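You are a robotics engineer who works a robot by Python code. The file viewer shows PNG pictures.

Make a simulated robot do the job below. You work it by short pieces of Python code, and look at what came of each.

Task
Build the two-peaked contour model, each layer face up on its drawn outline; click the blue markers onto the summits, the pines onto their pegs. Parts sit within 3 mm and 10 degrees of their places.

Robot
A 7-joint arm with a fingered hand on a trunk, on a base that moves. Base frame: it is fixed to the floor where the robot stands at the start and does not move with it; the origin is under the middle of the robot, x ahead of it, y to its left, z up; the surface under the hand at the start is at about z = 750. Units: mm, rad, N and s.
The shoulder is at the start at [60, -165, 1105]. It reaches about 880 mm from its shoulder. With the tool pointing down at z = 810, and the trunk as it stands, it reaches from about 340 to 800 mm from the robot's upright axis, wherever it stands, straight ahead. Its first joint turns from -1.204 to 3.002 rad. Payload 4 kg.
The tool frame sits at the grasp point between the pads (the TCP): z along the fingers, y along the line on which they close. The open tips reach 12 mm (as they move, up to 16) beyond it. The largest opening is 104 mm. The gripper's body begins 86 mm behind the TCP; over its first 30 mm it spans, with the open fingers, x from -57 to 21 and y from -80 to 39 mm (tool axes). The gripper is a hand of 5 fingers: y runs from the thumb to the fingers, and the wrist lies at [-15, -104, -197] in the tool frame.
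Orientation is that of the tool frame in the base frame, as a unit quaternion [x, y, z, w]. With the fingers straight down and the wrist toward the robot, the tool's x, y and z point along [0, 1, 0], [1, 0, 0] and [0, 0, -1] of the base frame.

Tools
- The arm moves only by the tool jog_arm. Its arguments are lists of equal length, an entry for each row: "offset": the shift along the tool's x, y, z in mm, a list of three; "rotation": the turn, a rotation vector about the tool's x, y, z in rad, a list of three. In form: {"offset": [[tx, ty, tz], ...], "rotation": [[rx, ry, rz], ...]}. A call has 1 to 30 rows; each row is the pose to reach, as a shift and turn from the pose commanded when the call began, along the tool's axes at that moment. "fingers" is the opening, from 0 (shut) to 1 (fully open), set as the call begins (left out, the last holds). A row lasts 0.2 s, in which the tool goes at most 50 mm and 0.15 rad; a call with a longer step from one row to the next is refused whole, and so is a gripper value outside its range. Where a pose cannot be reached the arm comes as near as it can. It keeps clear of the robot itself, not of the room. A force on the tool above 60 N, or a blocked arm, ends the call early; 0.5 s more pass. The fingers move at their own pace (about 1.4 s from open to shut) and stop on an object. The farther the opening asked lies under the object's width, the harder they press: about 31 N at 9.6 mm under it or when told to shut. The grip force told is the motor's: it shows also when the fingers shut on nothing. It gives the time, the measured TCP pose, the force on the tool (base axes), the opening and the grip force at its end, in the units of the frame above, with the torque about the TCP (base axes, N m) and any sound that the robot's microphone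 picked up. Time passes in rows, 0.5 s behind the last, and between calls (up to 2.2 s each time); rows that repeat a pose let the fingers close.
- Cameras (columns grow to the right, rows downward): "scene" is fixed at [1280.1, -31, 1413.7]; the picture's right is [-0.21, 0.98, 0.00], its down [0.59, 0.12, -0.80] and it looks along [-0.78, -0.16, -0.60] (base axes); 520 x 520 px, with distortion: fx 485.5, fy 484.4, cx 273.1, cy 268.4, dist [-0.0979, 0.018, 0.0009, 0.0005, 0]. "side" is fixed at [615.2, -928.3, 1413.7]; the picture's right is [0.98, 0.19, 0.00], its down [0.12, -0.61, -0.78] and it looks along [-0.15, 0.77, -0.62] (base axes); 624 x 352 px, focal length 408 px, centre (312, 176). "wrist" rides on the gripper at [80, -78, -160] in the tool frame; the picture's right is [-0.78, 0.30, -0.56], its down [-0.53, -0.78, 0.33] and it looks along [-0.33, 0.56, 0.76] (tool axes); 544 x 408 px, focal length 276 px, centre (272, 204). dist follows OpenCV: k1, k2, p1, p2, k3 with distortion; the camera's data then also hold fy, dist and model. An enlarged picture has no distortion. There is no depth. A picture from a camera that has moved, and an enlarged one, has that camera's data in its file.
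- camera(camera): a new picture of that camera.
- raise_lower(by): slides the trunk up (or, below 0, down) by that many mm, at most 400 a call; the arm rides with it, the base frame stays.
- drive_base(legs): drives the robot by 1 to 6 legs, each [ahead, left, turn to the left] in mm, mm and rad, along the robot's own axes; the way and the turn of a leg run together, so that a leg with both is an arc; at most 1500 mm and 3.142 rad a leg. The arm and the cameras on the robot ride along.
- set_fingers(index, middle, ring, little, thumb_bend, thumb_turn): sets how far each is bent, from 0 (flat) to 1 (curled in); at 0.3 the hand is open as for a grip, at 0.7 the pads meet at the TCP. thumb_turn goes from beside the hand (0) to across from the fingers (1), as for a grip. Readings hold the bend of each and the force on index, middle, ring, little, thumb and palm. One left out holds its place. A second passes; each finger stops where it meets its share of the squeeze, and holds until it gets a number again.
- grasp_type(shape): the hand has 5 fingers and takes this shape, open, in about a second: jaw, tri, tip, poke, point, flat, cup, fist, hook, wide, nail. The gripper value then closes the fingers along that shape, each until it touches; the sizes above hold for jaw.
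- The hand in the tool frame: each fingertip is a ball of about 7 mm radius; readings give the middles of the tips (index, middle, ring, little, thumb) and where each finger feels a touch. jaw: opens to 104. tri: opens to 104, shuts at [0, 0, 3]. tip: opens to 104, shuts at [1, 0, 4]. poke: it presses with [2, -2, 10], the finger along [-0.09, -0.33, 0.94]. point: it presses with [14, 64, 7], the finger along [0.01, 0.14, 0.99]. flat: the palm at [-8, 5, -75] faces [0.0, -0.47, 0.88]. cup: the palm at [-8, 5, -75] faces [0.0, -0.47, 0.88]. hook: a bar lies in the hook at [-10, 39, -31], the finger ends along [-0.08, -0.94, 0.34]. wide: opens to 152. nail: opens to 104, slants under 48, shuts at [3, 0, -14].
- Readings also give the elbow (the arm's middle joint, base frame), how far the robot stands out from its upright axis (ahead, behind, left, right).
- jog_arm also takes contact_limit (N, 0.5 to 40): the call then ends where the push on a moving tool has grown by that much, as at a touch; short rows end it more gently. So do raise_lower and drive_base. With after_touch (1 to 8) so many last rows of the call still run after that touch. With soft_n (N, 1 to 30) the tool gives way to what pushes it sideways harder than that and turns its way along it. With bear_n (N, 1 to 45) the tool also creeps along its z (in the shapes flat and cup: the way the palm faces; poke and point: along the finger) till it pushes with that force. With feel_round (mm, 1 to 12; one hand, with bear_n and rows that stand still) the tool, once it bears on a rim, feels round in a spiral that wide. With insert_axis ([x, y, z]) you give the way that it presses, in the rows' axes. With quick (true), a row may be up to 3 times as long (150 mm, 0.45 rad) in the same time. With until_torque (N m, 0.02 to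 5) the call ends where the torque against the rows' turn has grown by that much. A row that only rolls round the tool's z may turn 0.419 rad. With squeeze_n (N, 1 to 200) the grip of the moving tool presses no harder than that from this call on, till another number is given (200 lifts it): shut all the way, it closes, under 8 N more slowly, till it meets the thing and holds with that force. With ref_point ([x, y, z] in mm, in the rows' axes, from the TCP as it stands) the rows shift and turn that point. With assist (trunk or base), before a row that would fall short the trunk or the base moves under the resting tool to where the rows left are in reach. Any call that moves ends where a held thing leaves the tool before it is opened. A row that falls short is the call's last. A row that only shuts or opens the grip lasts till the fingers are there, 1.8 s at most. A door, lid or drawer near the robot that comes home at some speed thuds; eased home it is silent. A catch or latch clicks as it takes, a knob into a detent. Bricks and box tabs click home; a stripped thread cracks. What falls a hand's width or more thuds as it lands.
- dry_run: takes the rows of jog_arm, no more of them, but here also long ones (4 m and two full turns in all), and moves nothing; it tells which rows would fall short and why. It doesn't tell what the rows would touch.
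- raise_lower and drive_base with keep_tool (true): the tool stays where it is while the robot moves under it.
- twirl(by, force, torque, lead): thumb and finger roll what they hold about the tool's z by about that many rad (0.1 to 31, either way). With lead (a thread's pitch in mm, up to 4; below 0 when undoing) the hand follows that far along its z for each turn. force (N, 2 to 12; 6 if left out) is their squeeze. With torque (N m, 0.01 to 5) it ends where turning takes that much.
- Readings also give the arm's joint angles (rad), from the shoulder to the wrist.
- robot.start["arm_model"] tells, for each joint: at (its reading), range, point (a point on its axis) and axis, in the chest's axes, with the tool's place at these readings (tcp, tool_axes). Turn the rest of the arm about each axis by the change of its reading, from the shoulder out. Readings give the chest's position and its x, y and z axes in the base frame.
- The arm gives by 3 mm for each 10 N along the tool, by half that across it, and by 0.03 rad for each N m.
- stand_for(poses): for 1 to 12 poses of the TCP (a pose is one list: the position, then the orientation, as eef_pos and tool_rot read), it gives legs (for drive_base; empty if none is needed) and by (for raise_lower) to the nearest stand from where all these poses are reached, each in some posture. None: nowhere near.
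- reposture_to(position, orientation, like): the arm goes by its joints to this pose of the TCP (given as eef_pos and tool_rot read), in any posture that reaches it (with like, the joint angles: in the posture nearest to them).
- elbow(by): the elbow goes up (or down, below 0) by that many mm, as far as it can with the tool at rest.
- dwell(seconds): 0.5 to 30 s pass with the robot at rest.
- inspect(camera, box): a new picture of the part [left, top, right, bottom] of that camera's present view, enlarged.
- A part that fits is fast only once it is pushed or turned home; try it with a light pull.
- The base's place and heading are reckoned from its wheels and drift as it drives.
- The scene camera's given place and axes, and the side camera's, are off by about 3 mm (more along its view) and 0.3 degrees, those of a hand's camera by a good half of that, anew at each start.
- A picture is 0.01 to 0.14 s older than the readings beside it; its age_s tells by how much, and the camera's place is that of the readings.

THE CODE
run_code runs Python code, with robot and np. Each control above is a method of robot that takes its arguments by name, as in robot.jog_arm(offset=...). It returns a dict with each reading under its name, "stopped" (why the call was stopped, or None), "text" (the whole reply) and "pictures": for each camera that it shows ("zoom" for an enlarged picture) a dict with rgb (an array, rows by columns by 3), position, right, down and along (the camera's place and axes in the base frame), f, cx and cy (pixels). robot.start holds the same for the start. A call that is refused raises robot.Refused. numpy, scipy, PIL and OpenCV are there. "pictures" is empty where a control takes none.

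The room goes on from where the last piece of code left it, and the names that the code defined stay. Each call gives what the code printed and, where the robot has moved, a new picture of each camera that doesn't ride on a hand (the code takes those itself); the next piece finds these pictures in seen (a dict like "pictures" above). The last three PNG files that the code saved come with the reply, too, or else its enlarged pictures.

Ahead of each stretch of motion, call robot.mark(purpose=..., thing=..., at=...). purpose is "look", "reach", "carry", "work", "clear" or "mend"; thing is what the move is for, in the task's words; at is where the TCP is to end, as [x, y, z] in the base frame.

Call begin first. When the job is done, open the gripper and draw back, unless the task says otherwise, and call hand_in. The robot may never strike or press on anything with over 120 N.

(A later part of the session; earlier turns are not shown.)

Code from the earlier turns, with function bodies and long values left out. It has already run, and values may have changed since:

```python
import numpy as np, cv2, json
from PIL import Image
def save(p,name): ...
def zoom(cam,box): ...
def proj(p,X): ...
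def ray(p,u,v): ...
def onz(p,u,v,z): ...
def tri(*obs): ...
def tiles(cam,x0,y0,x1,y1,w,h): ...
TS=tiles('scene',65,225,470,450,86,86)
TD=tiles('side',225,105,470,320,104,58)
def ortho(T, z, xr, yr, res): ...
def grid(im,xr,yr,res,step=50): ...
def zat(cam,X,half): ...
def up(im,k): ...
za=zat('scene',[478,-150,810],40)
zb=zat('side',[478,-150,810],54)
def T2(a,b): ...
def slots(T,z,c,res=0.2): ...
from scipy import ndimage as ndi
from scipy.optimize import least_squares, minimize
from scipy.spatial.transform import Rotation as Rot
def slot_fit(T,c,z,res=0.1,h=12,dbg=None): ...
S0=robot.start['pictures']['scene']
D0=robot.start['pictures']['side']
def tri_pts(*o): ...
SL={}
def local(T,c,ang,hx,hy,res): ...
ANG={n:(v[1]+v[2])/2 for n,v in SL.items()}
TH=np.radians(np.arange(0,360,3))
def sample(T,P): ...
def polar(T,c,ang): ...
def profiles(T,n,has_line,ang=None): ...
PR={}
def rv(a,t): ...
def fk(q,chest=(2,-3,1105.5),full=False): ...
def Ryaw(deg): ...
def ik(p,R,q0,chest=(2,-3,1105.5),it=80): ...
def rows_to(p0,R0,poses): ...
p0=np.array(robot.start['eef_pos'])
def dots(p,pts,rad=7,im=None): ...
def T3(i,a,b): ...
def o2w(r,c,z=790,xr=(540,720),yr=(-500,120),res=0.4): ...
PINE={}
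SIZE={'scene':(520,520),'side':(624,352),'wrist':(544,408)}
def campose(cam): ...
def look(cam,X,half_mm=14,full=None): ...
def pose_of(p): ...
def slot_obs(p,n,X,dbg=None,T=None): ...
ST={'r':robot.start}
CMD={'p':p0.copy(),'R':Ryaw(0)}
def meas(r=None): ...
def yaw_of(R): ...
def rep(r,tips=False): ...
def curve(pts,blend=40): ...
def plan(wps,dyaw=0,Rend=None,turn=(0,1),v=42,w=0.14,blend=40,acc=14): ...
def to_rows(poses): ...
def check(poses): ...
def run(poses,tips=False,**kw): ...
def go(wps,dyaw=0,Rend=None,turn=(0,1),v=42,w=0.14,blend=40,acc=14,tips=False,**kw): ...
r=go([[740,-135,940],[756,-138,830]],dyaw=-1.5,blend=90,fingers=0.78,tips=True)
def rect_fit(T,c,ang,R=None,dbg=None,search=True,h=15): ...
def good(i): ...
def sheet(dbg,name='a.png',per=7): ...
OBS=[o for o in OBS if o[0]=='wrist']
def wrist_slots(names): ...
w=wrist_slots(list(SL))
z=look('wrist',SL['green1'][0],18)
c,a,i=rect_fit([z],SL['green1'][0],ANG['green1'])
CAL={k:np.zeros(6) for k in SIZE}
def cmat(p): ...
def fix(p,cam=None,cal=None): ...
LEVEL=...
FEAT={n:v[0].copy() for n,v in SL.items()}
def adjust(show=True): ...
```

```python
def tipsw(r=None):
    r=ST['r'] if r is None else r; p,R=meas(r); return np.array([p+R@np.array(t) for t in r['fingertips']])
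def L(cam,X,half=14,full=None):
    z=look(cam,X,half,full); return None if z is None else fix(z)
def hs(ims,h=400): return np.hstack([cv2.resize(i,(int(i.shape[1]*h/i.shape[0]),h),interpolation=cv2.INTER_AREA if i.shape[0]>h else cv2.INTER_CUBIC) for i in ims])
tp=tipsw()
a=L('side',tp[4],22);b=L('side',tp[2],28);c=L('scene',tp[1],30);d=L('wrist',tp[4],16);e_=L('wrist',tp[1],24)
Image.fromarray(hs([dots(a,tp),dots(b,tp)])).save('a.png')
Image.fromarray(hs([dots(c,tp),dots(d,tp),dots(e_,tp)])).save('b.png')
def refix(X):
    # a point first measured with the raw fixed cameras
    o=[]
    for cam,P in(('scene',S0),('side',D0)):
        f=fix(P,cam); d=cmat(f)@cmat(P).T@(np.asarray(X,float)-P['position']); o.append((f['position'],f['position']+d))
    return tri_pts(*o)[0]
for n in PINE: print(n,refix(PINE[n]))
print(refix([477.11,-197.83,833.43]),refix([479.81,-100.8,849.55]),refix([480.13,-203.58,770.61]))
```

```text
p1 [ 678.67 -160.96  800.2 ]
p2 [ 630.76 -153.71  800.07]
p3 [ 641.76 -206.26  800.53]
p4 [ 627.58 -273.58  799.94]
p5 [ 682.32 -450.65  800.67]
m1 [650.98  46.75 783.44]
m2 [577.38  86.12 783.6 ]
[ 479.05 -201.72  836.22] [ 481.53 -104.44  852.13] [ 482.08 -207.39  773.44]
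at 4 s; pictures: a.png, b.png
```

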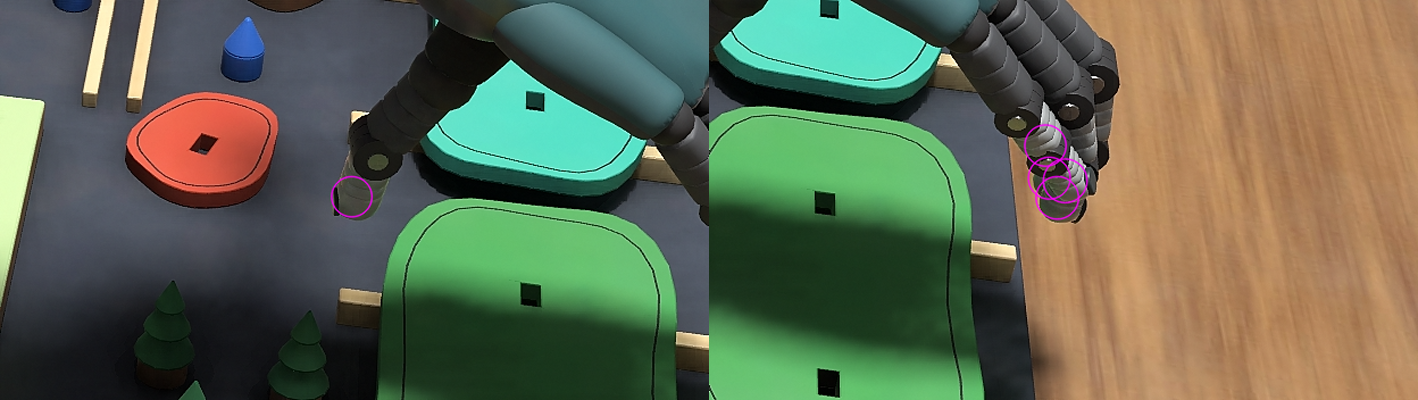

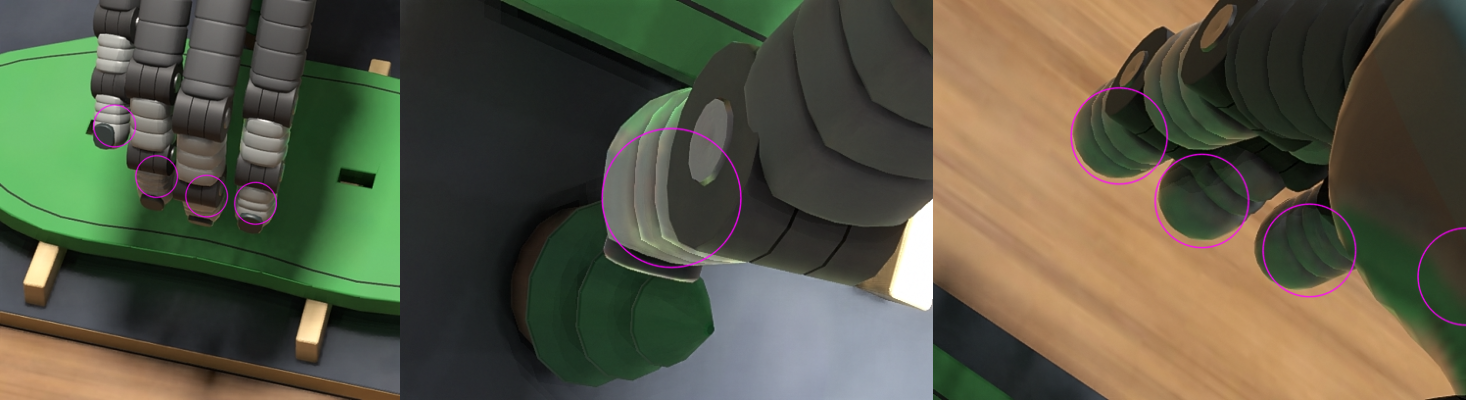

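```python
def err(): return CMD['p']-meas()[0]
def hold(n=1,tips=True,**kw): return run([(CMD['p'],CMD['R'])]*n,tips,**kw)
go([np.array([756.5,-139.5,776])+err()],v=25,acc=8,tips=True)
hold(1,fingers=0.6,squeeze_n=16)
tp=tipsw()
Image.fromarray(hs([L('side',[756,-150,780],70)['rgb'],L('scene',[780,-150,780],70)['rgb']],450)).save('a.png')
```

```text
t 5.9 pos [ 756.3 -139.9  777.1] yaw -1.30 z-axis [0.0, 0.0] cmd-meas [ 1.1 -0.9 -1.9] F [0.5, 0.1, 0.2] w 118.0 g 0.1 stop None
    {"joints allow a turn about the tool's z of": [1.047, -0.873]}
    tips [[6.0, 66.7, -0.9], [-10.9, 66.9, 0.0], [-28.2, 67.0, -5.3], [-43.0, 64.2, -23.6], [0.5, -66.9, -1.2]] ff [0.0, 0.0, 0.0, 0.0, 0.0, 0.1] q [1.189, 0.417, -1.199, 0.972, 0.798, -0.991, 0.634]
t 7.2 pos [ 755.6 -139.9  780.3] yaw -1.46 z-axis [-0.0014, 0.0014] cmd-meas [ 1.8 -0.9 -5.1] F [1.4, -0.2, 3.0] w 94.5 g 13.6 stop None
    {'mean force': [0.2, -0.11, 0.55], 'touch': [[7.2, 51.9, -2.0], [-11.6, 51.0, 3.7], [-28.2, 51.0, 1.5], None, [0.3, -49.6, -1.4]], "joints allow a turn about the tool's z of": [1.047, -0.873]}
    tips [[6.2, 57.3, 3.6], [-11.4, 56.1, 3.9], [-28.3, 56.1, 1.2], [-42.8, 50.2, -16.1], [0.4, -56.4, 3.0]] ff [10.3, 4.2, 1.2, 0.0, 13.9, 0.0] q [1.19, 0.417, -1.197, 0.97, 0.801, -0.993, 0.63]
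at 7 s; pictures: scene, side, a.png
```

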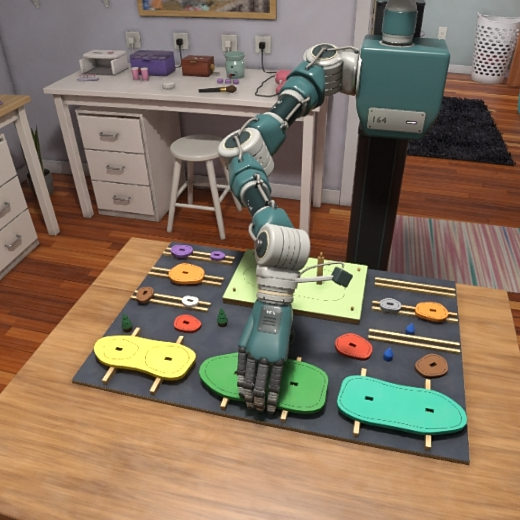

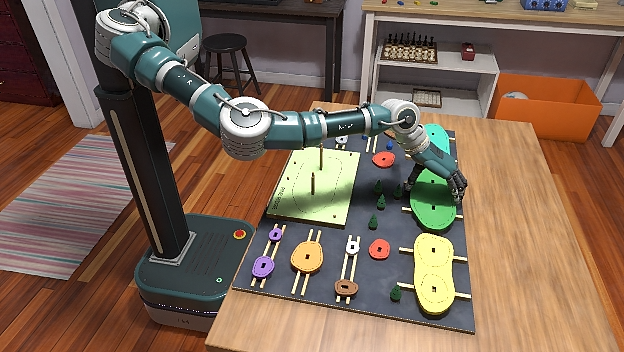

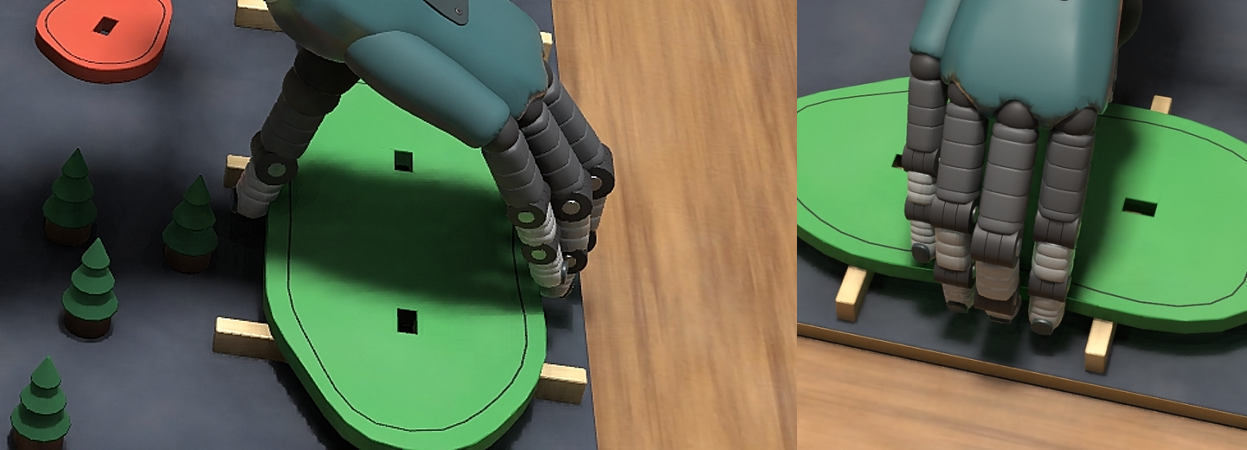

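```python
def locate(X,ang,cams=('scene','side','wrist'),R=None,dbg=None,half=18,quiet=False,search=True):
    rays=[];angs=[];w=campose('wrist') if 'wrist' in cams else None; det={}
    for cam in cams:
        z=L(cam,X,half,w if cam=='wrist' else None)
        if z is None: continue
        c,a,i=rect_fit([z],X,ang,R=R,dbg=dbg,search=search)
        ok=good(i) or (i['n']>=60 and sorted(i['sides'])[1]>=12 and abs(i['dil'])<0.25)
        if not quiet: print('  ',cam,ok,c-X,round(a,2),i)
        if ok: rays.append((z['position'],c)); angs.append(a); det[cam]=(z,c,a)
    if len(rays)<2: return None,det
    A=np.zeros((3,3));b=np.zeros(3);Ms=[]
    for c,P in rays:
        d=(P-c)/np.linalg.norm(P-c);M=np.eye(3)-np.outer(d,d);A+=M;b+=M@c;Ms.append((M,c))
    Y=np.linalg.solve(A,b); print('  ->',Y,'ang',np.round(angs,2),'miss',np.round([np.linalg.norm(M@(Y-c)) for M,c in Ms],2),list(det))
    return Y,det
dbg=[]
g1,_=locate(FEAT['green1'],-1.5,dbg=dbg); g2,_=locate(FEAT['green2'],-1.5,dbg=dbg); sheet(dbg)
print(ST['r']['text'])
```

```text
scene True [1.59 0.   0.  ] -1.39 {'n': 77, 'rms': 0.035, 'dil': 0.11, 'sides': [29, 29, 19, 0]}
   side True [1.96 0.38 0.  ] -1.98 {'n': 72, 'rms': 0.046, 'dil': 0.1, 'sides': [29, 29, 14, 0]}
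   wrist True [ 2.66 -0.13  0.  ] -1.55 {'n': 88, 'rms': 0.049, 'dil': 0.16, 'sides': [29, 25, 19, 15]}
  -> [ 761.63 -107.67  777.82] ang [-1.39 -1.98 -1.55] miss [0.08 0.27 0.29] ['scene', 'side', 'wrist']
   scene False [ 1.77 -0.01  0.  ] -2.21 {'n': 35, 'rms': 0.049, 'dil': 0.11, 'sides': [12, 4, 0, 19]}
   side True [2.   0.38 0.  ] -1.28 {'n': 93, 'rms': 0.083, 'dil': 0.08, 'sides': [29, 29, 19, 16]}
   wrist False [-6.92 -6.32  0.  ] -1.5 {'n': 0, 'rms': 9, 'dil': 9, 'sides': [0, 0, 0, 0]}
time_s: 7.2
eef_pos: [755.6, -139.9, 780.3]
tool_rot: [0.716, 0.698, 0.0, -0.001]
force: [1.4, -0.2, 3.0]
mean force: [0.2, -0.11, 0.55]
torque: [0.02, 0.19, -0.02]
width: 94.5
gripper_force: 13.6
shape: wide
bend: [0.33, 0.33, 0.32, 0.39, 0.33, 0.97]
finger forces: [10.3, 4.2, 1.2, 0.0, 13.9, 0.0]
fingertips: [[6.2, 57.3, 3.6], [-11.4, 56.1, 3.9], [-28.3, 56.1, 1.2], [-42.8, 50.2, -16.1], [0.4, -56.4, 3.0]]
touch: [[7.2, 51.9, -2.0], [-11.6, 51.0, 3.7], [-28.2, 51.0, 1.5], -, [0.3, -49.6, -1.4]]
joint angles: [1.19, 0.417, -1.197, 0.97, 0.801, -0.993, 0.63]
elbow: [360.2, -286.2, 997.2]
joints allow a turn about the tool's z of: [1.047, -0.873]
trunk travel left (down, up): [-600.0, 310.0]
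robot x, y, heading: [-1.5, -2.1, -0.0]
stands out: [832.0, 240.0, 240.0, 365.0]
chest position: [3.4, -2.2, 1105.6]
chest axes: [[1.0, 0.0001, -0.0035], [-0.0001, 1.0, 0.0021], [0.0035, -0.0021, 1.0]]
at 7 s; pictures: a.png
```

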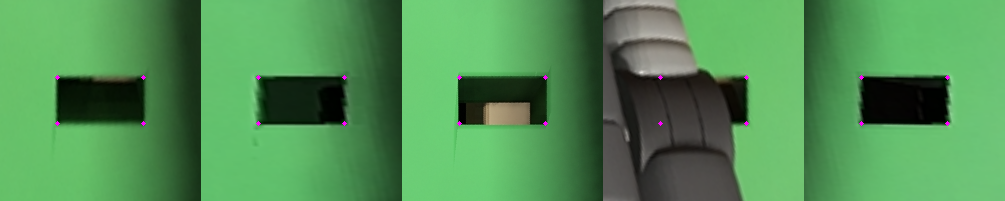

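```python
def sil(T,P,X,zs,half=9,dbg=None):
    d=X-P['position']; t=np.array([-d[1],d[0],0.]); t/=np.linalg.norm(t)
    s=np.arange(-half,half,0.05); G=np.array([X[0],X[1],0])+s[None,:,None]*t+np.array(zs)[:,None,None]*np.array([0,0,1.])
    return sample(T,G),s,t
PA=np.array([481.53,-104.44,0]);PB=np.array([479.05,-201.72,0])
TSf=[fix(p,'scene') for p in TS];TDf=[fix(p,'side') for p in TD]
zaf=fix(za,'scene');zbf=fix(zb,'side')
ims=[]
for nm,X,top in(('A',PA,842),('B',PB,826)):
    rays=[]
    for T in([zaf],[zbf]):
        zs=np.arange(top-45,top-15,1.0); im,s,t=sil(T,T[0],X+[0,0,top],zs)
        d=np.linalg.norm(im-np.median(im[:,:15],1)[:,None],axis=-1); d2=np.linalg.norm(im-np.median(im[:,-15:],1)[:,None],axis=-1)
        l=np.median([s[np.argmax(x>0.5*np.max(x[:len(s)//2]))] for x in d]); r_=np.median([s[::-1][np.argmax(x[::-1]>0.5*np.max(x[len(s)//2:]))] for x in d2])
        print(nm,'edges',l,r_,'width',r_-l,'t',t); rays.append((t,t@X+(l+r_)/2))
        im,s,t=sil(T,T[0],X+[0,0,top],np.arange(top+16,top-8,-0.05)); im=im.astype(np.uint8).copy()
        for k in range(0,24,2): cv2.line(im,(0,k*20),(14,k*20),(255,255,255),1); cv2.putText(im,str(top+16-k),(16,k*20+4),0,0.4,(255,255,255),1)
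        ims.append(im)
    print(nm,np.linalg.solve(np.array([r[0][:2] for r in rays]),[r[1] for r in rays]))
Image.fromarray(np.hstack(ims)).save('a.png')
```

```text
A edges -6.17499999999996 6.150000000000215 width 12.325000000000175 t [ 0.09 -1.    0.  ]
A edges -3.8999999999999275 3.9000000000001833 width 7.800000000000111 t [-0.99 -0.16  0.  ]
A [ 481.53 -104.43]
B edges -6.399999999999963 6.350000000000218 width 12.750000000000181 t [ 0.21 -0.98  0.  ]
B edges -3.999999999999929 4.000000000000185 width 8.000000000000114 t [-0.98 -0.19  0.  ]
B [ 479.05 -201.7 ]
at 7 s; pictures: a.png
```

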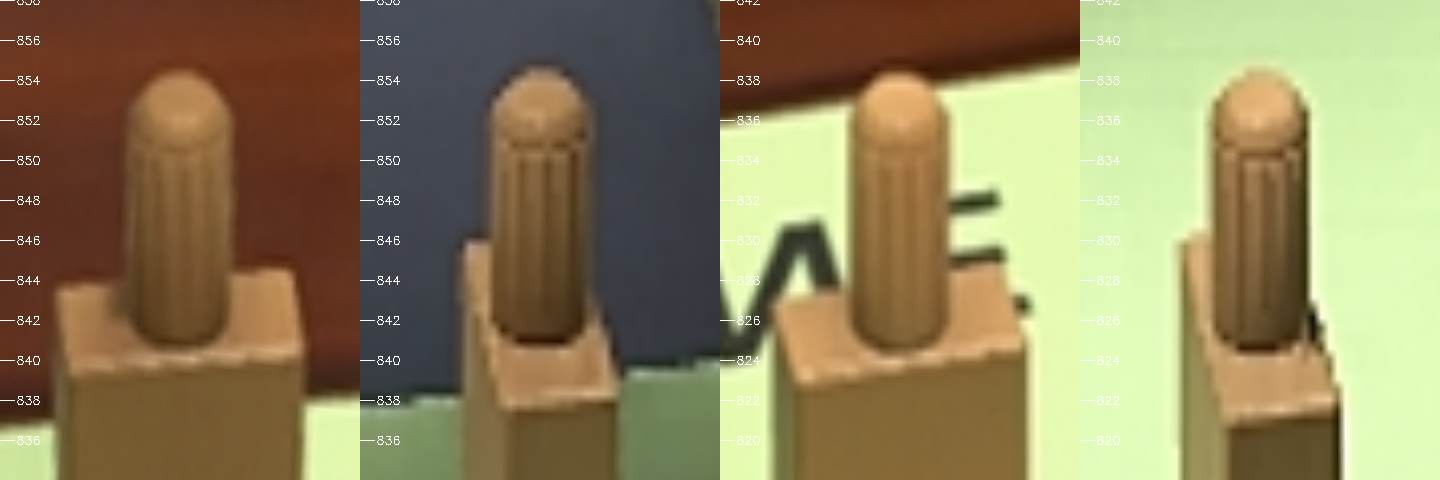

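```python
PA=np.array([481.53,-104.43,842.]);PB=np.array([479.05,-201.70,826.]);PANG=-1.46
robot.mark(purpose='carry',thing='green layer',at=[475.5,-136.7,786])
pm,Rm=meas(); held1=Rm.T@(g1-pm); held2=Rm.T@(g1+[-2.55,-97.3,0]-pm)
go([CMD['p']+[0,0,105],[476,-137.5,884],[476,-137.5,868]],blend=[55,14],v=36,acc=9,tips=True)
pm,Rm=meas(); dbg=[]
s1,d1=locate(pm+Rm@held1,-1.5,dbg=dbg); s2,d2=locate(pm+Rm@held2,-1.5,dbg=dbg); sheet(dbg)
print(pm+Rm@held1,pm+Rm@held2)
Image.fromarray(hs([L('side',[480,-150,850],70)['rgb'],L('scene',[480,-150,850],80)['rgb']],450)).save('b.png')
```

```text
t 8.6 pos [ 756.  -141.1  814.4] yaw -1.30 z-axis [0.0, 0.0] cmd-meas [ 1.8 -0.9 -5.1] F [1.0, 0.0, 0.1] w 95.3 g 0.1 stop stopped in row 5: the held thing left the tool; the commanded pose is now the measured one
    {"joints allow a turn about the tool's z of": [1.047, -0.873], 'stopped in row 5': 'the held thing left the tool; the commanded pose is now the measured one'}
    tips [[5.5, 49.0, 5.9], [-10.6, 51.7, 4.0], [-27.1, 53.0, -0.2], [-43.0, 52.2, -17.0], [-0.2, -52.7, 2.5]] ff [0.0, 0.0, 0.0, 0.1, 0.0, 0.0] q [1.227, 0.438, -1.164, 1.026, 0.81, -1.072, 0.621]
   scene False [-9.67 -6.25  0.  ] -1.5 {'n': 0, 'rms': 9, 'dil': 9, 'sides': [0, 0, 0, 0]}
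   side False [6.51 0.33 0.  ] -1.5 {'n': 0, 'rms': 9, 'dil': 9, 'sides': [0, 0, 0, 0]}
   wrist False [-0.91  8.72  0.  ] -2.6 {'n': 70, 'rms': 0.054, 'dil': -0.49, 'sides': [27, 24, 19, 0]}
   scene False [-7.07  5.26  0.  ] 5.44 {'n': 23, 'rms': 0.076, 'dil': -0.64, 'sides': [0, 5, 9, 9]}
   side False [ 1.25 -0.03  0.  ] -1.5 {'n': 0, 'rms': 9, 'dil': 9, 'sides': [0, 0, 0, 0]}
   wrist False [-9.64 -5.25  0.  ] -1.5 {'n': 0, 'rms': 9, 'dil': 9, 'sides': [0, 0, 0, 0]}
[ 761.94 -108.86  811.89] [ 759.67 -206.17  812.02]
at 9 s; pictures: scene, side, a.png, b.png
```

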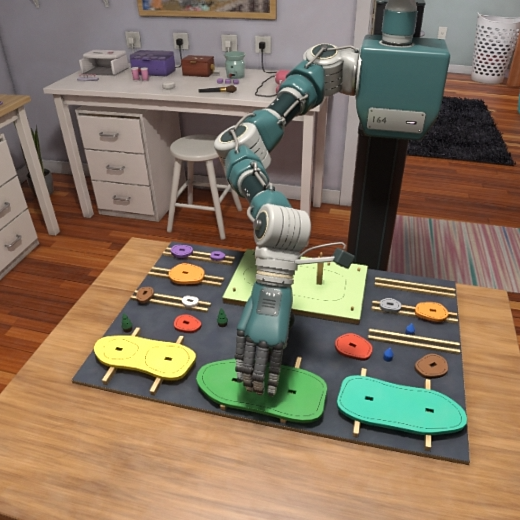

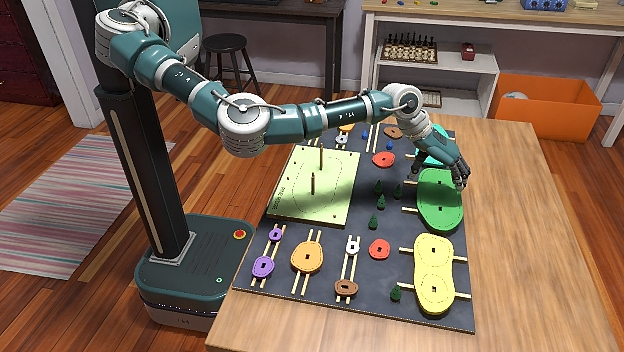

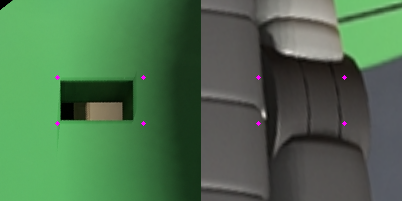

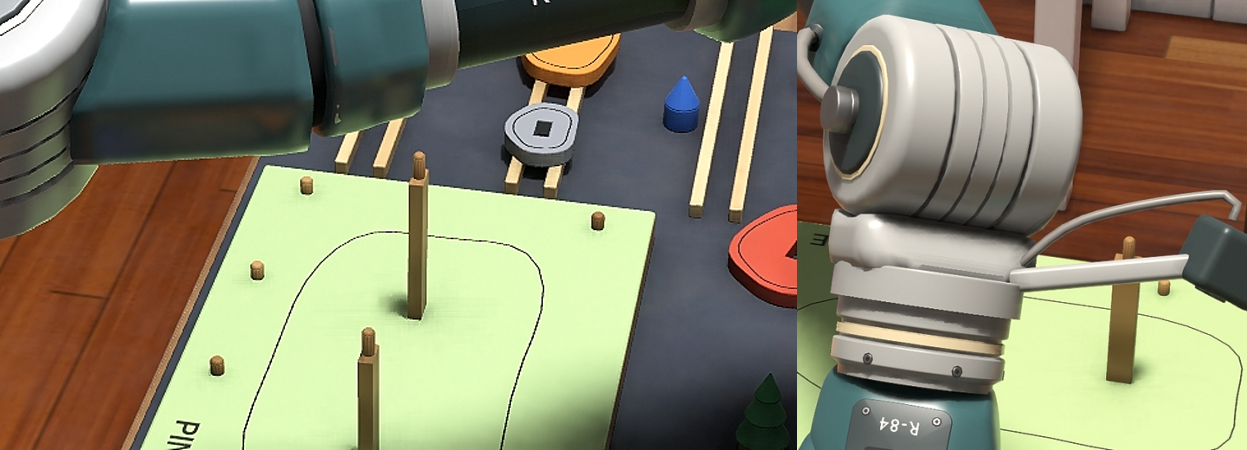

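```python
CMD['p'],CMD['R']=meas()[0],Ryaw(-1.3)
dbg=[]
g1,_=locate(np.array([772,-108,777.4]),-2.5,dbg=dbg); g2,_=locate(np.array([768,-205,777.4]),-2.5,dbg=dbg); sheet(dbg)
tp=tipsw(); print(tp)
def cross(p,pts,rad=6.5):
    im=dots(p,pts,rad)
    for X in pts:
        u,v=proj(p,X); cv2.drawMarker(im,(int(u),int(v)),(0,255,255),cv2.MARKER_CROSS,6,1)
        u2,v2=proj(p,X+[0,0,20]); cv2.line(im,(int(u),int(v)),(int(u2),int(v2)),(255,255,0),1,cv2.LINE_AA)
    return im
a=L('side',tp[4]+[0,0,8],22);b=L('side',tp[2]+[0,0,8],28);c=L('scene',tp[1],22);d=L('wrist',tp[4],16);e_=L('wrist',tp[1],24)
Image.fromarray(hs([cross(a,tp),cross(b,tp)],440)).save('b.png')
Image.fromarray(hs([cross(c,tp),cross(d,tp),cross(e_,tp)],430)).save('c.png')
```

```text
scene True [6.17 0.26 0.  ] -2.15 {'n': 93, 'rms': 0.063, 'dil': 0.14, 'sides': [26, 29, 19, 19]}
   side False [6.1  0.16 0.  ] -1.45 {'n': 70, 'rms': 0.053, 'dil': 0.08, 'sides': [29, 29, 11, 1]}
   wrist True [ 6.29 -0.1   0.  ] -2.57 {'n': 83, 'rms': 0.026, 'dil': 0.14, 'sides': [29, 16, 19, 19]}
  -> [ 778.23 -107.89  777.52] ang [-2.15 -2.57] miss [0.17 0.17] ['scene', 'wrist']
   scene True [6.1  0.08 0.  ] -2.09 {'n': 65, 'rms': 0.064, 'dil': 0.14, 'sides': [29, 17, 0, 19]}
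   side True [ 6.06 -0.13  0.  ] -2.46 {'n': 89, 'rms': 0.064, 'dil': 0.14, 'sides': [29, 29, 19, 12]}
   wrist False [-7.96  6.85  0.  ] -2.5 {'n': 0, 'rms': 9, 'dil': 9, 'sides': [0, 0, 0, 0]}
  -> [ 774.06 -204.97  777.29] ang [-2.09 -2.46] miss [0.04 0.04] ['scene', 'side']
[[ 805.11 -136.71  808.5 ]
 [ 807.45 -152.87  810.4 ]
 [ 808.37 -169.39  814.6 ]
 [ 807.21 -185.27  831.4 ]
 [ 703.31 -140.11  811.9 ]]
at 9 s; pictures: a.png, b.png, c.png
```

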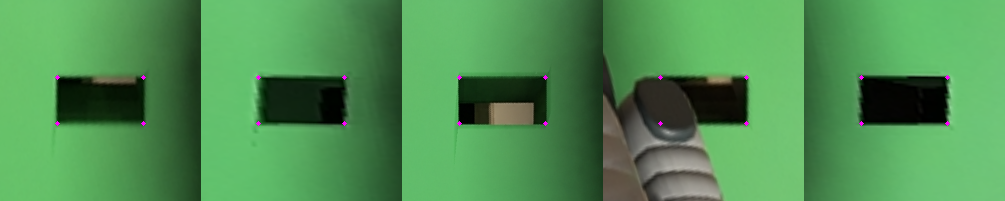

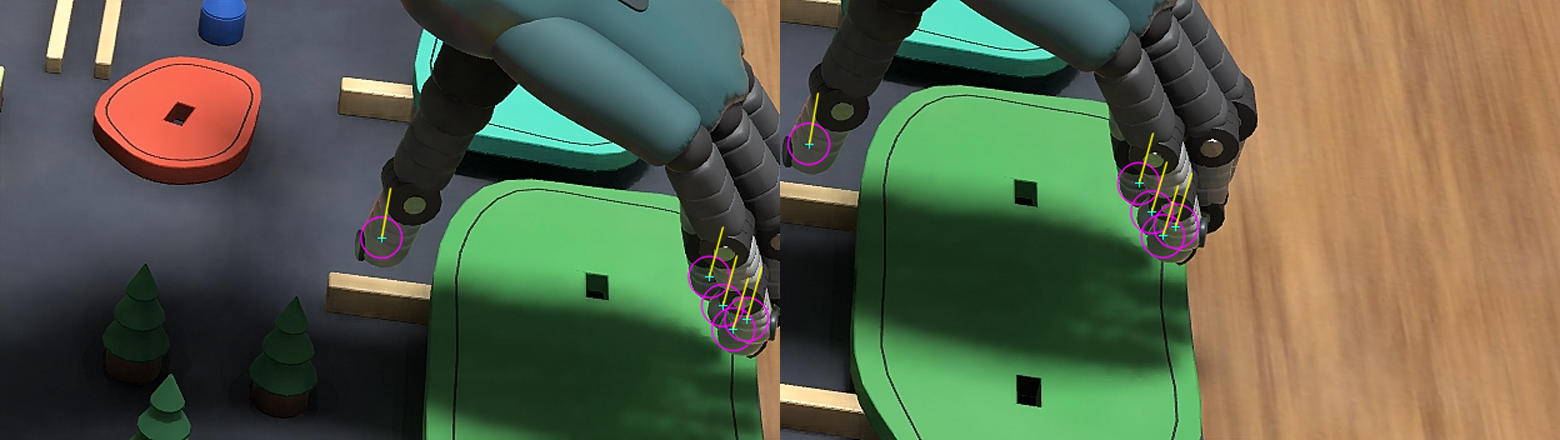

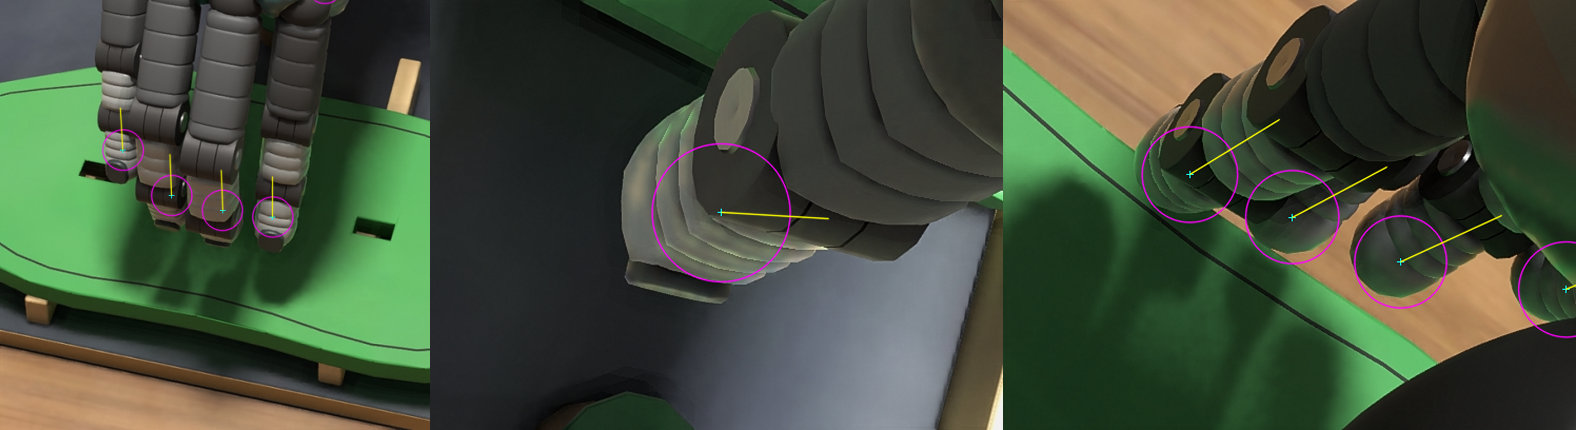

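```python
def sync(): CMD['p']=meas()[0].copy()
robot.mark(purpose='mend',thing='green layer',at=[775,-148,772])
sync()
go([[774.5,-148,806],[774.5,-148,778]],dyaw=-1.1,v=14,acc=7,blend=12,fingers=0.78,tips=True)
r=run([(CMD['p']+[0,0,-2*k],CMD['R']) for k in range(1,11)],tips=True,contact_limit=2)
print(r['text'])
```

```text
t 10.2 pos [ 774.4 -148.   778.7] yaw -2.27 z-axis [0.0055, -0.0058] cmd-meas [ 0.1  0.  -0.7] F [0.1, -0.5, -0.4] w 114.1 g 0.1 stop None
    {"joints allow a turn about the tool's z of": [0.873, -0.698]}
    tips [[6.1, 63.9, 1.5], [-10.4, 65.6, -0.5], [-28.9, 67.9, -3.8], [-43.1, 63.2, -23.3], [-0.5, -66.8, -2.3]] ff [0.0, 0.1, 0.1, 0.0, 0.0, 0.0] q [1.203, 0.36, -1.161, 0.84, 0.798, -0.962, 0.565]
t 12.5 pos [ 773.6 -146.7  765.3] yaw -2.43 z-axis [0.0013, -0.0043] cmd-meas [ 0.1  0.  -0.7] F [1.1, 0.1, 1.1] w 117.5 g 0.1 stop stopped in row 9: the force on the tool changed by as much as was asked; the commanded pose now lies on the row's line, as far along as the tool got
    {'touch': [None, None, None, None, [-0.1, -66.5, 4.8]], "joints allow a turn about the tool's z of": [0.873, -0.698], 'stopped in row 9': "the force on the tool changed by as much as was asked; the commanded pose now lies on the row's line, as far along as the tool got"}
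    tips [[5.8, 65.7, 0.0], [-10.4, 65.6, -0.5], [-28.9, 67.9, -3.8], [-42.6, 61.8, -23.7], [-0.5, -66.8, -2.3]] ff [0.1, 0.1, 0.1, 0.0, 1.1, 0.0] q [1.187, 0.346, -1.159, 0.808, 0.791, -0.937, 0.557]
time_s: 12.5
eef_pos: [773.6, -146.7, 765.3]
tool_rot: [0.722, 0.692, -0.001, 0.002]
force: [1.1, 0.1, 1.1]
torque: [0.04, 0.08, 0.0]
width: 117.5
gripper_force: 0.1
shape: wide
bend: [0.26, 0.26, 0.25, 0.23, 0.09, 0.97]
finger forces: [0.1, 0.1, 0.1, 0.0, 1.1, 0.0]
fingertips: [[5.8, 65.7, 0.0], [-10.4, 65.6, -0.5], [-28.9, 67.9, -3.8], [-42.6, 61.8, -23.7], [-0.5, -66.8, -2.3]]
touch: [-, -, -, -, [-0.1, -66.5, 4.8]]
joint angles: [1.187, 0.346, -1.159, 0.808, 0.791, -0.937, 0.557]
elbow: [369.4, -263.0, 990.2]
joints allow a turn about the tool's z of: [0.873, -0.698]
trunk travel left (down, up): [-601.0, 309.0]
robot x, y, heading: [-1.5, -2.1, -0.0]
stands out: [855.0, 240.0, 240.0, 341.0]
chest position: [3.4, -2.2, 1105.5]
chest axes: [[1.0, 0.0, -0.0035], [0.0, 1.0, 0.0021], [0.0035, -0.0021, 1.0]]
stopped in row 9: the force on the tool changed by as much as was asked; the commanded pose now lies on the row's line, as far along as the tool got
at 13 s; pictures: scene, side
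```

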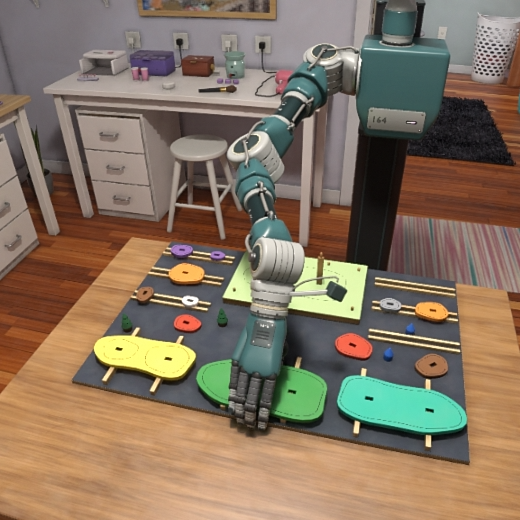

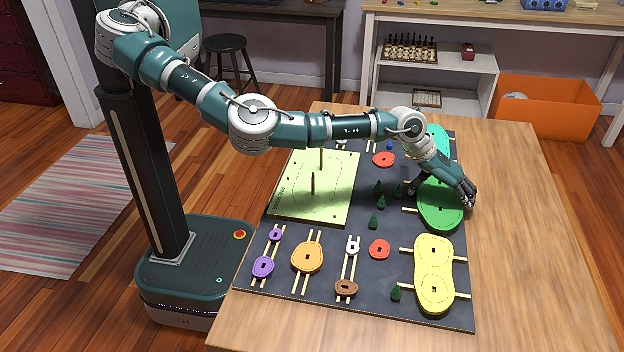

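```python
ZOFF=3.3
def Rtilt(yaw,tilt): return Ryaw(yaw)@Rot.from_euler('x',tilt,degrees=True).as_matrix()
sync(); CMD['R']=Ryaw(-2.4)
go([[776,-148.5,774],[781.5,-151,773.5]],Rend=Rtilt(-2.4,-4),v=8,acc=4,blend=4,tips=True)
r=rep(robot.set_fingers(index=0.5,middle=0.5,ring=0.5),True)
print(r['torque'],r['bend'])
dbg=[]
g1,_=locate(g1,-2.5,dbg=dbg); g2,_=locate(g2,-2.5,dbg=dbg)
Image.fromarray(hs([L('side',[776,-150,780],70)['rgb'],L('scene',[810,-160,780],50)['rgb']],450)).save('a.png')
```

```text
t 13.5 pos [ 781.9 -152.   771.3] yaw -2.35 z-axis [0.0692, -0.0057] cmd-meas [-0.4  1.   2.2] F [-0.1, -0.6, 0.9] w 117.5 g 0.1 stop None
    {'touch': [None, None, None, None, [-0.3, -59.0, -10.2]], "joints allow a turn about the tool's z of": [0.873, -0.698]}
    tips [[5.8, 65.7, 0.0], [-10.4, 65.6, -0.5], [-28.9, 67.9, -3.8], [-42.6, 61.8, -23.7], [-0.5, -66.8, -2.3]] ff [0.0, 0.0, 0.0, 0.1, 0.7, 0.0] q [1.175, 0.377, -1.157, 0.862, 0.738, -0.895, 0.606]
t 14.8 pos [ 782.7 -152.3  771.9] yaw -2.34 z-axis [0.0705, -0.0071] cmd-meas [-1.2  1.3  1.6] F [0.7, 0.0, 1.8] w 98.7 g 10.4 stop None
    {'mean force': [-0.27, 0.12, 0.55], 'touch': [[7.3, 37.3, 4.5], [-10.8, 36.2, 2.4], [-28.5, 35.8, -0.1], None, [2.5, -64.7, -12.4]]}
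    tips [[7.1, 40.8, 4.1], [-11.1, 40.9, 3.2], [-27.6, 41.1, 1.1], [-42.6, 61.8, -23.7], [2.2, -72.6, -3.6]] ff [4.6, 3.3, 3.7, 0.0, 10.5, 0.0] q [1.176, 0.375, -1.157, 0.857, 0.737, -0.892, 0.604]
[-0.02, -0.04, 0.02] [0.43, 0.44, 0.44, 0.23, 0.0, 0.97]
   scene True [-3.16  1.02  0.  ] -3.29 {'n': 93, 'rms': 0.051, 'dil': 0.13, 'sides': [26, 29, 19, 19]}
   side True [-3.28  0.7   0.  ] -3.79 {'n': 80, 'rms': 0.068, 'dil': 0.09, 'sides': [29, 29, 12, 10]}
   wrist True [-4.52  0.93  0.  ] -3.56 {'n': 95, 'rms': 0.02, 'dil': 0.1, 'sides': [29, 28, 19, 19]}
  -> [ 774.58 -106.99  777.01] ang [-3.29 -3.79 -3.56] miss [0.08 0.52 0.55] ['scene', 'side', 'wrist']
   scene False [ 0.57 -8.75  0.  ] 7.28 {'n': 35, 'rms': 0.054, 'dil': 0.18, 'sides': [13, 0, 19, 3]}
   side False [-5.03  0.97  0.  ] -3.48 {'n': 38, 'rms': 0.038, 'dil': 0.06, 'sides': [19, 19, 0, 0]}
   wrist False [-9.77 -6.08  0.  ] -2.5 {'n': 0, 'rms': 9, 'dil': 9, 'sides': [0, 0, 0, 0]}
at 15 s; pictures: scene, side, a.png
```

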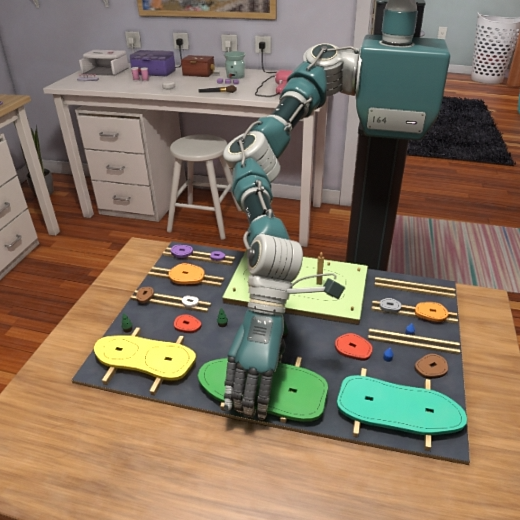

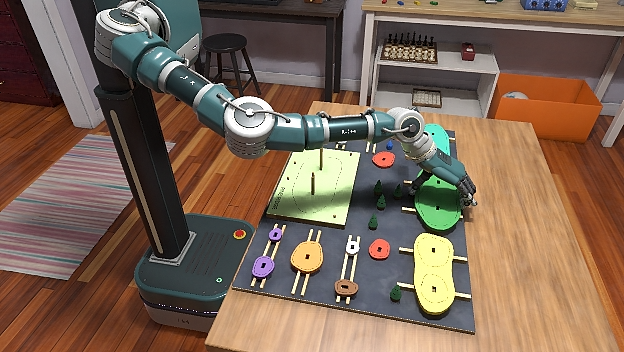

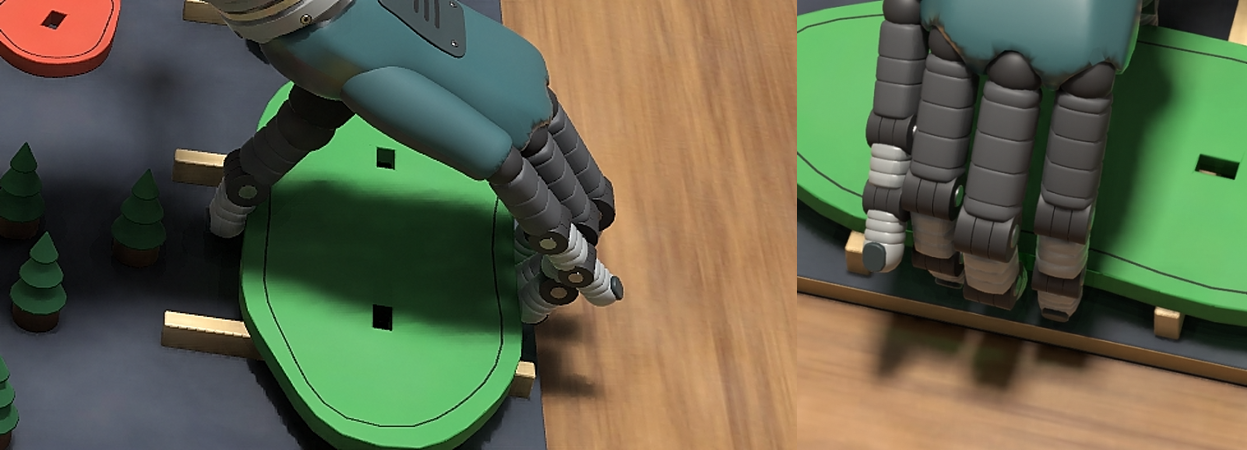

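```python
def locate2(pm,Rm,held,ang,dbg=None,cams=('scene','side','wrist')):
    out=[]
    for h in held: out.append(locate(pm+Rm@h,ang,dbg=dbg,cams=cams))
    return out
pm,Rm=meas(); g2=g1+97.3*np.array([np.sin(np.radians(-3.5)),-np.cos(np.radians(3.5)),0]); held=[Rm.T@(g1-pm),Rm.T@(g2-pm)]
robot.mark(purpose='carry',thing='green layer',at=[487,-150,784])
r=go([CMD['p']+[0,0,20]],v=6,acc=2,tips=True); print(r['torque'])
pm,Rm=meas(); dbg=[]; o=locate2(pm,Rm,held,-3.5,dbg); sheet(dbg,'b.png'); print([pm+Rm@h for h in held])
Image.fromarray(hs([L('side',[776,-150,800],80)['rgb'],L('scene',[790,-160,800],110)['rgb']],450)).save('a.png')
```

```text
t 16.5 pos [ 782.5 -152.1  791.1] yaw -2.35 z-axis [0.0692, -0.0057] cmd-meas [-1.   1.1  2.4] F [-0.1, 1.0, -1.3] w 98.7 g 12.7 stop None
    {'touch': [[7.1, 36.6, 3.5], [-11.8, 35.5, 2.6], [-28.3, 34.6, 1.5], None, [2.8, -65.1, -10.0]], "joints allow a turn about the tool's z of": [0.873, -0.698]}
    tips [[5.4, 40.4, 4.2], [-10.3, 39.9, 2.1], [-27.4, 39.8, 1.8], [-42.8, 63.4, -23.3], [2.8, -73.4, -5.4]] ff [3.6, 4.7, 4.6, 0.1, 12.6, 0.1] q [1.196, 0.391, -1.145, 0.895, 0.744, -0.937, 0.602]
[-0.04, -0.03, 0.0]
   scene True [-1.04  0.44  0.  ] -4.1 {'n': 96, 'rms': 0.025, 'dil': 0.12, 'sides': [29, 29, 19, 19]}
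   side True [-0.06  1.77  0.  ] -4.78 {'n': 77, 'rms': 0.063, 'dil': 0.1, 'sides': [29, 29, 11, 8]}
   wrist True [0.03 0.78 0.  ] -4.46 {'n': 96, 'rms': 0.011, 'dil': 0.12, 'sides': [29, 29, 19, 19]}
  -> [ 774.06 -106.05  797.06] ang [-4.1  -4.78 -4.46] miss [0.22 0.06 0.22] ['scene', 'side', 'wrist']
   scene False [ 4.34 -6.78  0.  ] -3.5 {'n': 0, 'rms': 9, 'dil': 9, 'sides': [0, 0, 0, 0]}
   side False [-1.67  1.35  0.  ] -4.26 {'n': 36, 'rms': 0.041, 'dil': 0.05, 'sides': [19, 17, 0, 0]}
   wrist False [-6.39 -6.12  0.  ] -3.5 {'n': 0, 'rms': 9, 'dil': 9, 'sides': [0, 0, 0, 0]}
[array([ 774.38, -106.8 ,  796.29]), array([ 768.45, -203.92,  796.16])]
at 17 s; pictures: scene, side, b.png, a.png
```

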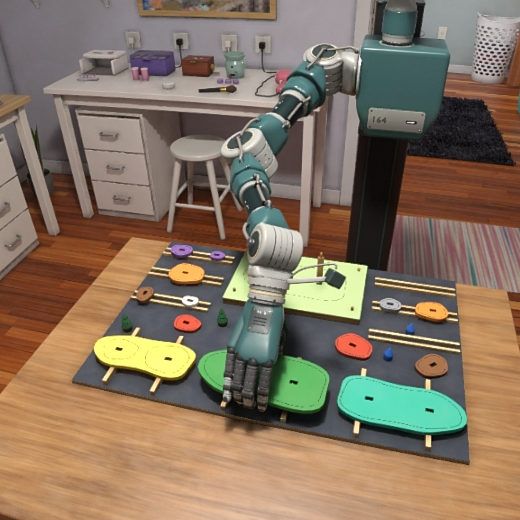

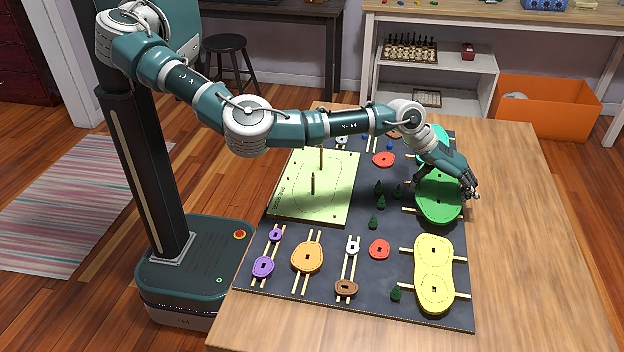

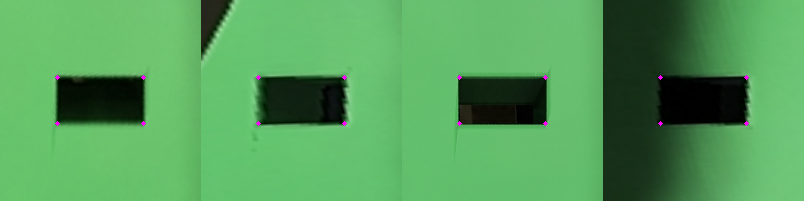

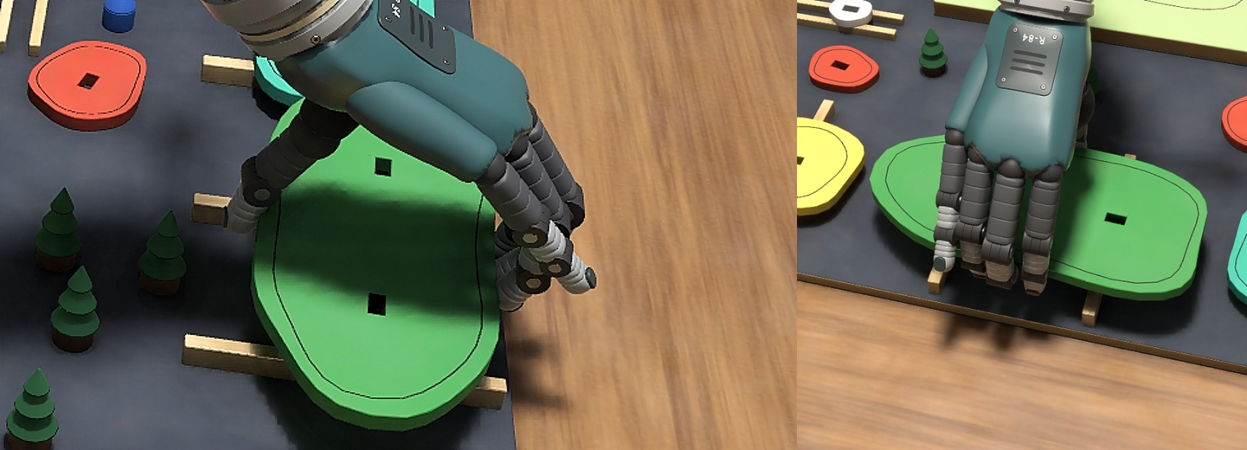

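```python
def Rz(a): return Rot.from_euler('z',a,degrees=True).as_matrix()
def line_search(T,P,N,rng,step=0.05):
    t=np.arange(-rng,rng+1e-6,step); im=sample(T,P[:,None,:]+t[None,:,None]*N[:,None,:])
    g=np.log(im.sum(-1)+25); k=max(1,int(round(0.9/step)))
    gs=ndi.gaussian_filter1d(g,0.18/step,axis=1)
    sc=np.full_like(g,-1); sc[:,k:-k]=np.minimum(gs[:,:-2*k],gs[:,2*k:])-gs[:,k:-k]
    j=sc.argmax(1); best=sc[np.arange(len(j)),j]; e=np.zeros(len(j)); col=np.zeros((len(j),3))
    for i,jj in enumerate(j):
        if best[i]<=0: continue
        seg=g[i,jj-k:jj+k+1]; base=np.linspace(gs[i,jj-k],gs[i,jj+k],len(seg)); wv=np.maximum(base-seg-0.25*best[i],0)
        e[i]=(wv*t[jj-k:jj+k+1]).sum()/max(wv.sum(),1e-9); col[i]=(im[i,jj-k]+im[i,jj+k])/2
    return e,best,col
def closed_normals(P):
    d=np.roll(P,-1,0)-np.roll(P,1,0); n=np.stack([d[:,1],-d[:,0],0*d[:,0]],-1); return n/np.linalg.norm(n,axis=1)[:,None]
MODEL={}
def build(name,org,ang,loops,slots):
    R=Rz(ang); pts=[];nr=[]
    for P in loops:
        for it in range(3):
            N=closed_normals(ndi.gaussian_filter1d(P,1,axis=0,mode='wrap')); es=[]
            for T in(TSf,TDf):
                e,b,_=line_search(T,org+P@R.T,N@R.T,2.2 if it==0 else 1.5); es.append(np.where(b>0.08,e,np.nan))
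            e=np.nanmean(es,0); P=P+np.nan_to_num(e)[:,None]*N
        ok=np.isfinite(e); pts.append(P[ok]); nr.append(closed_normals(P)[ok]); print(name,len(P),ok.sum(),'cams differ',round(float(np.nanstd(es[0]-es[1])),3))
    MODEL[name]=dict(P=np.vstack(pts) if pts else np.zeros((0,3)),N=np.vstack(nr) if nr else np.zeros((0,3)),slots=np.array(slots,float),org=np.array(org),ang=ang)
import warnings; warnings.filterwarnings('ignore')
def rad2loop(r): 
    r=ndi.median_filter(r,5,mode='wrap'); return np.stack([r*np.cos(TH),r*np.sin(TH),0*r],-1)
ANG2={}
for n in FEAT:
    ANG2[n]=np.mean([rect_fit(T,FEAT[n],ANG[n])[1] for T in(TSf,TDf)])
print({k:round(v,2) for k,v in ANG2.items()})
for n in('green','teal','yellow'):
    a,b=FEAT[n+'1'],FEAT[n+'2']; d=a-b; ang=np.degrees(np.arctan2(-d[0],d[1])); org=(a+b)/2; h=np.linalg.norm(d)/2
    if n=='yellow': loops=[rad2loop(PR['yellow1'][0])+[0,h,0],rad2loop(PR['yellow2'][0])-[0,h,0]]
    else:
        im=local(TSf,org,ang,62,125,0.2); g=np.log(im.astype(float).sum(-1)+25); dark=(ndi.median_filter(g,13)-ndi.gaussian_filter(g,1))>0.12
        lab,_=ndi.label(~ndi.binary_dilation(dark,iterations=1)); m=ndi.binary_fill_holes(lab==lab[310,625]); m=ndi.binary_dilation(m,iterations=3)
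        cn=max(cv2.findContours(m.astype(np.uint8),cv2.RETR_EXTERNAL,cv2.CHAIN_APPROX_NONE)[0],key=len)[::12,0,:]
        loops=[np.stack([62-cn[:,1]*0.2,125-cn[:,0]*0.2,0*cn[:,0]],-1).astype(float)]
    build(n,org,ang,loops,[[0,h,0],[0,-h,0]]); print(n,org,ang,2*h)
for n in ['oL','rL','bL','pL','gray','white','oS','rS','bS','pS']:
    build(n,FEAT[n],ANG2[n],[rad2loop(PR[n][0])] if PR[n][0] is not None else [],[[0,0,0]])
```

```text
{'teal1': np.float64(-2.51), 'teal2': np.float64(-2.52), 'green1': np.float64(-1.47), 'green2': np.float64(-1.24), 'yellow1': np.float64(-1.41), 'yellow2': np.float64(-1.65), 'oL': np.float64(-1.46), 'rL': np.float64(-19.48), 'bL': np.float64(39.47), 'pL': np.float64(-1.41), 'gray': np.float64(-1.66), 'white': np.float64(-1.41), 'oS': np.float64(-1.45), 'rS': np.float64(-12.15), 'bS': np.float64(-86.41), 'pS': np.float64(-1.31)}
green 202 202 cams differ 0.074
green [ 758.34 -156.36  777.34] -1.4100931583979555 97.3542876172068
teal 185 185 cams differ 0.083
teal [768.25  66.13 777.36] -2.8443009286677565 97.28223715473206
yellow 120 120 cams differ 0.072
yellow 120 120 cams differ 0.111
yellow [ 752.69 -383.05  777.34] -1.446008369413017 97.39846728241116
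oL 120 120 cams differ 0.064
rL 120 120 cams differ 0.116
bL 120 120 cams differ 0.113
pL 120 120 cams differ 0.064
gray 120 120 cams differ 0.161
oS 120 120 cams differ 0.137
rS 120 120 cams differ 0.052
bS 120 120 cams differ 0.058
at 17 s; pictures: none, as the robot has not moved
```

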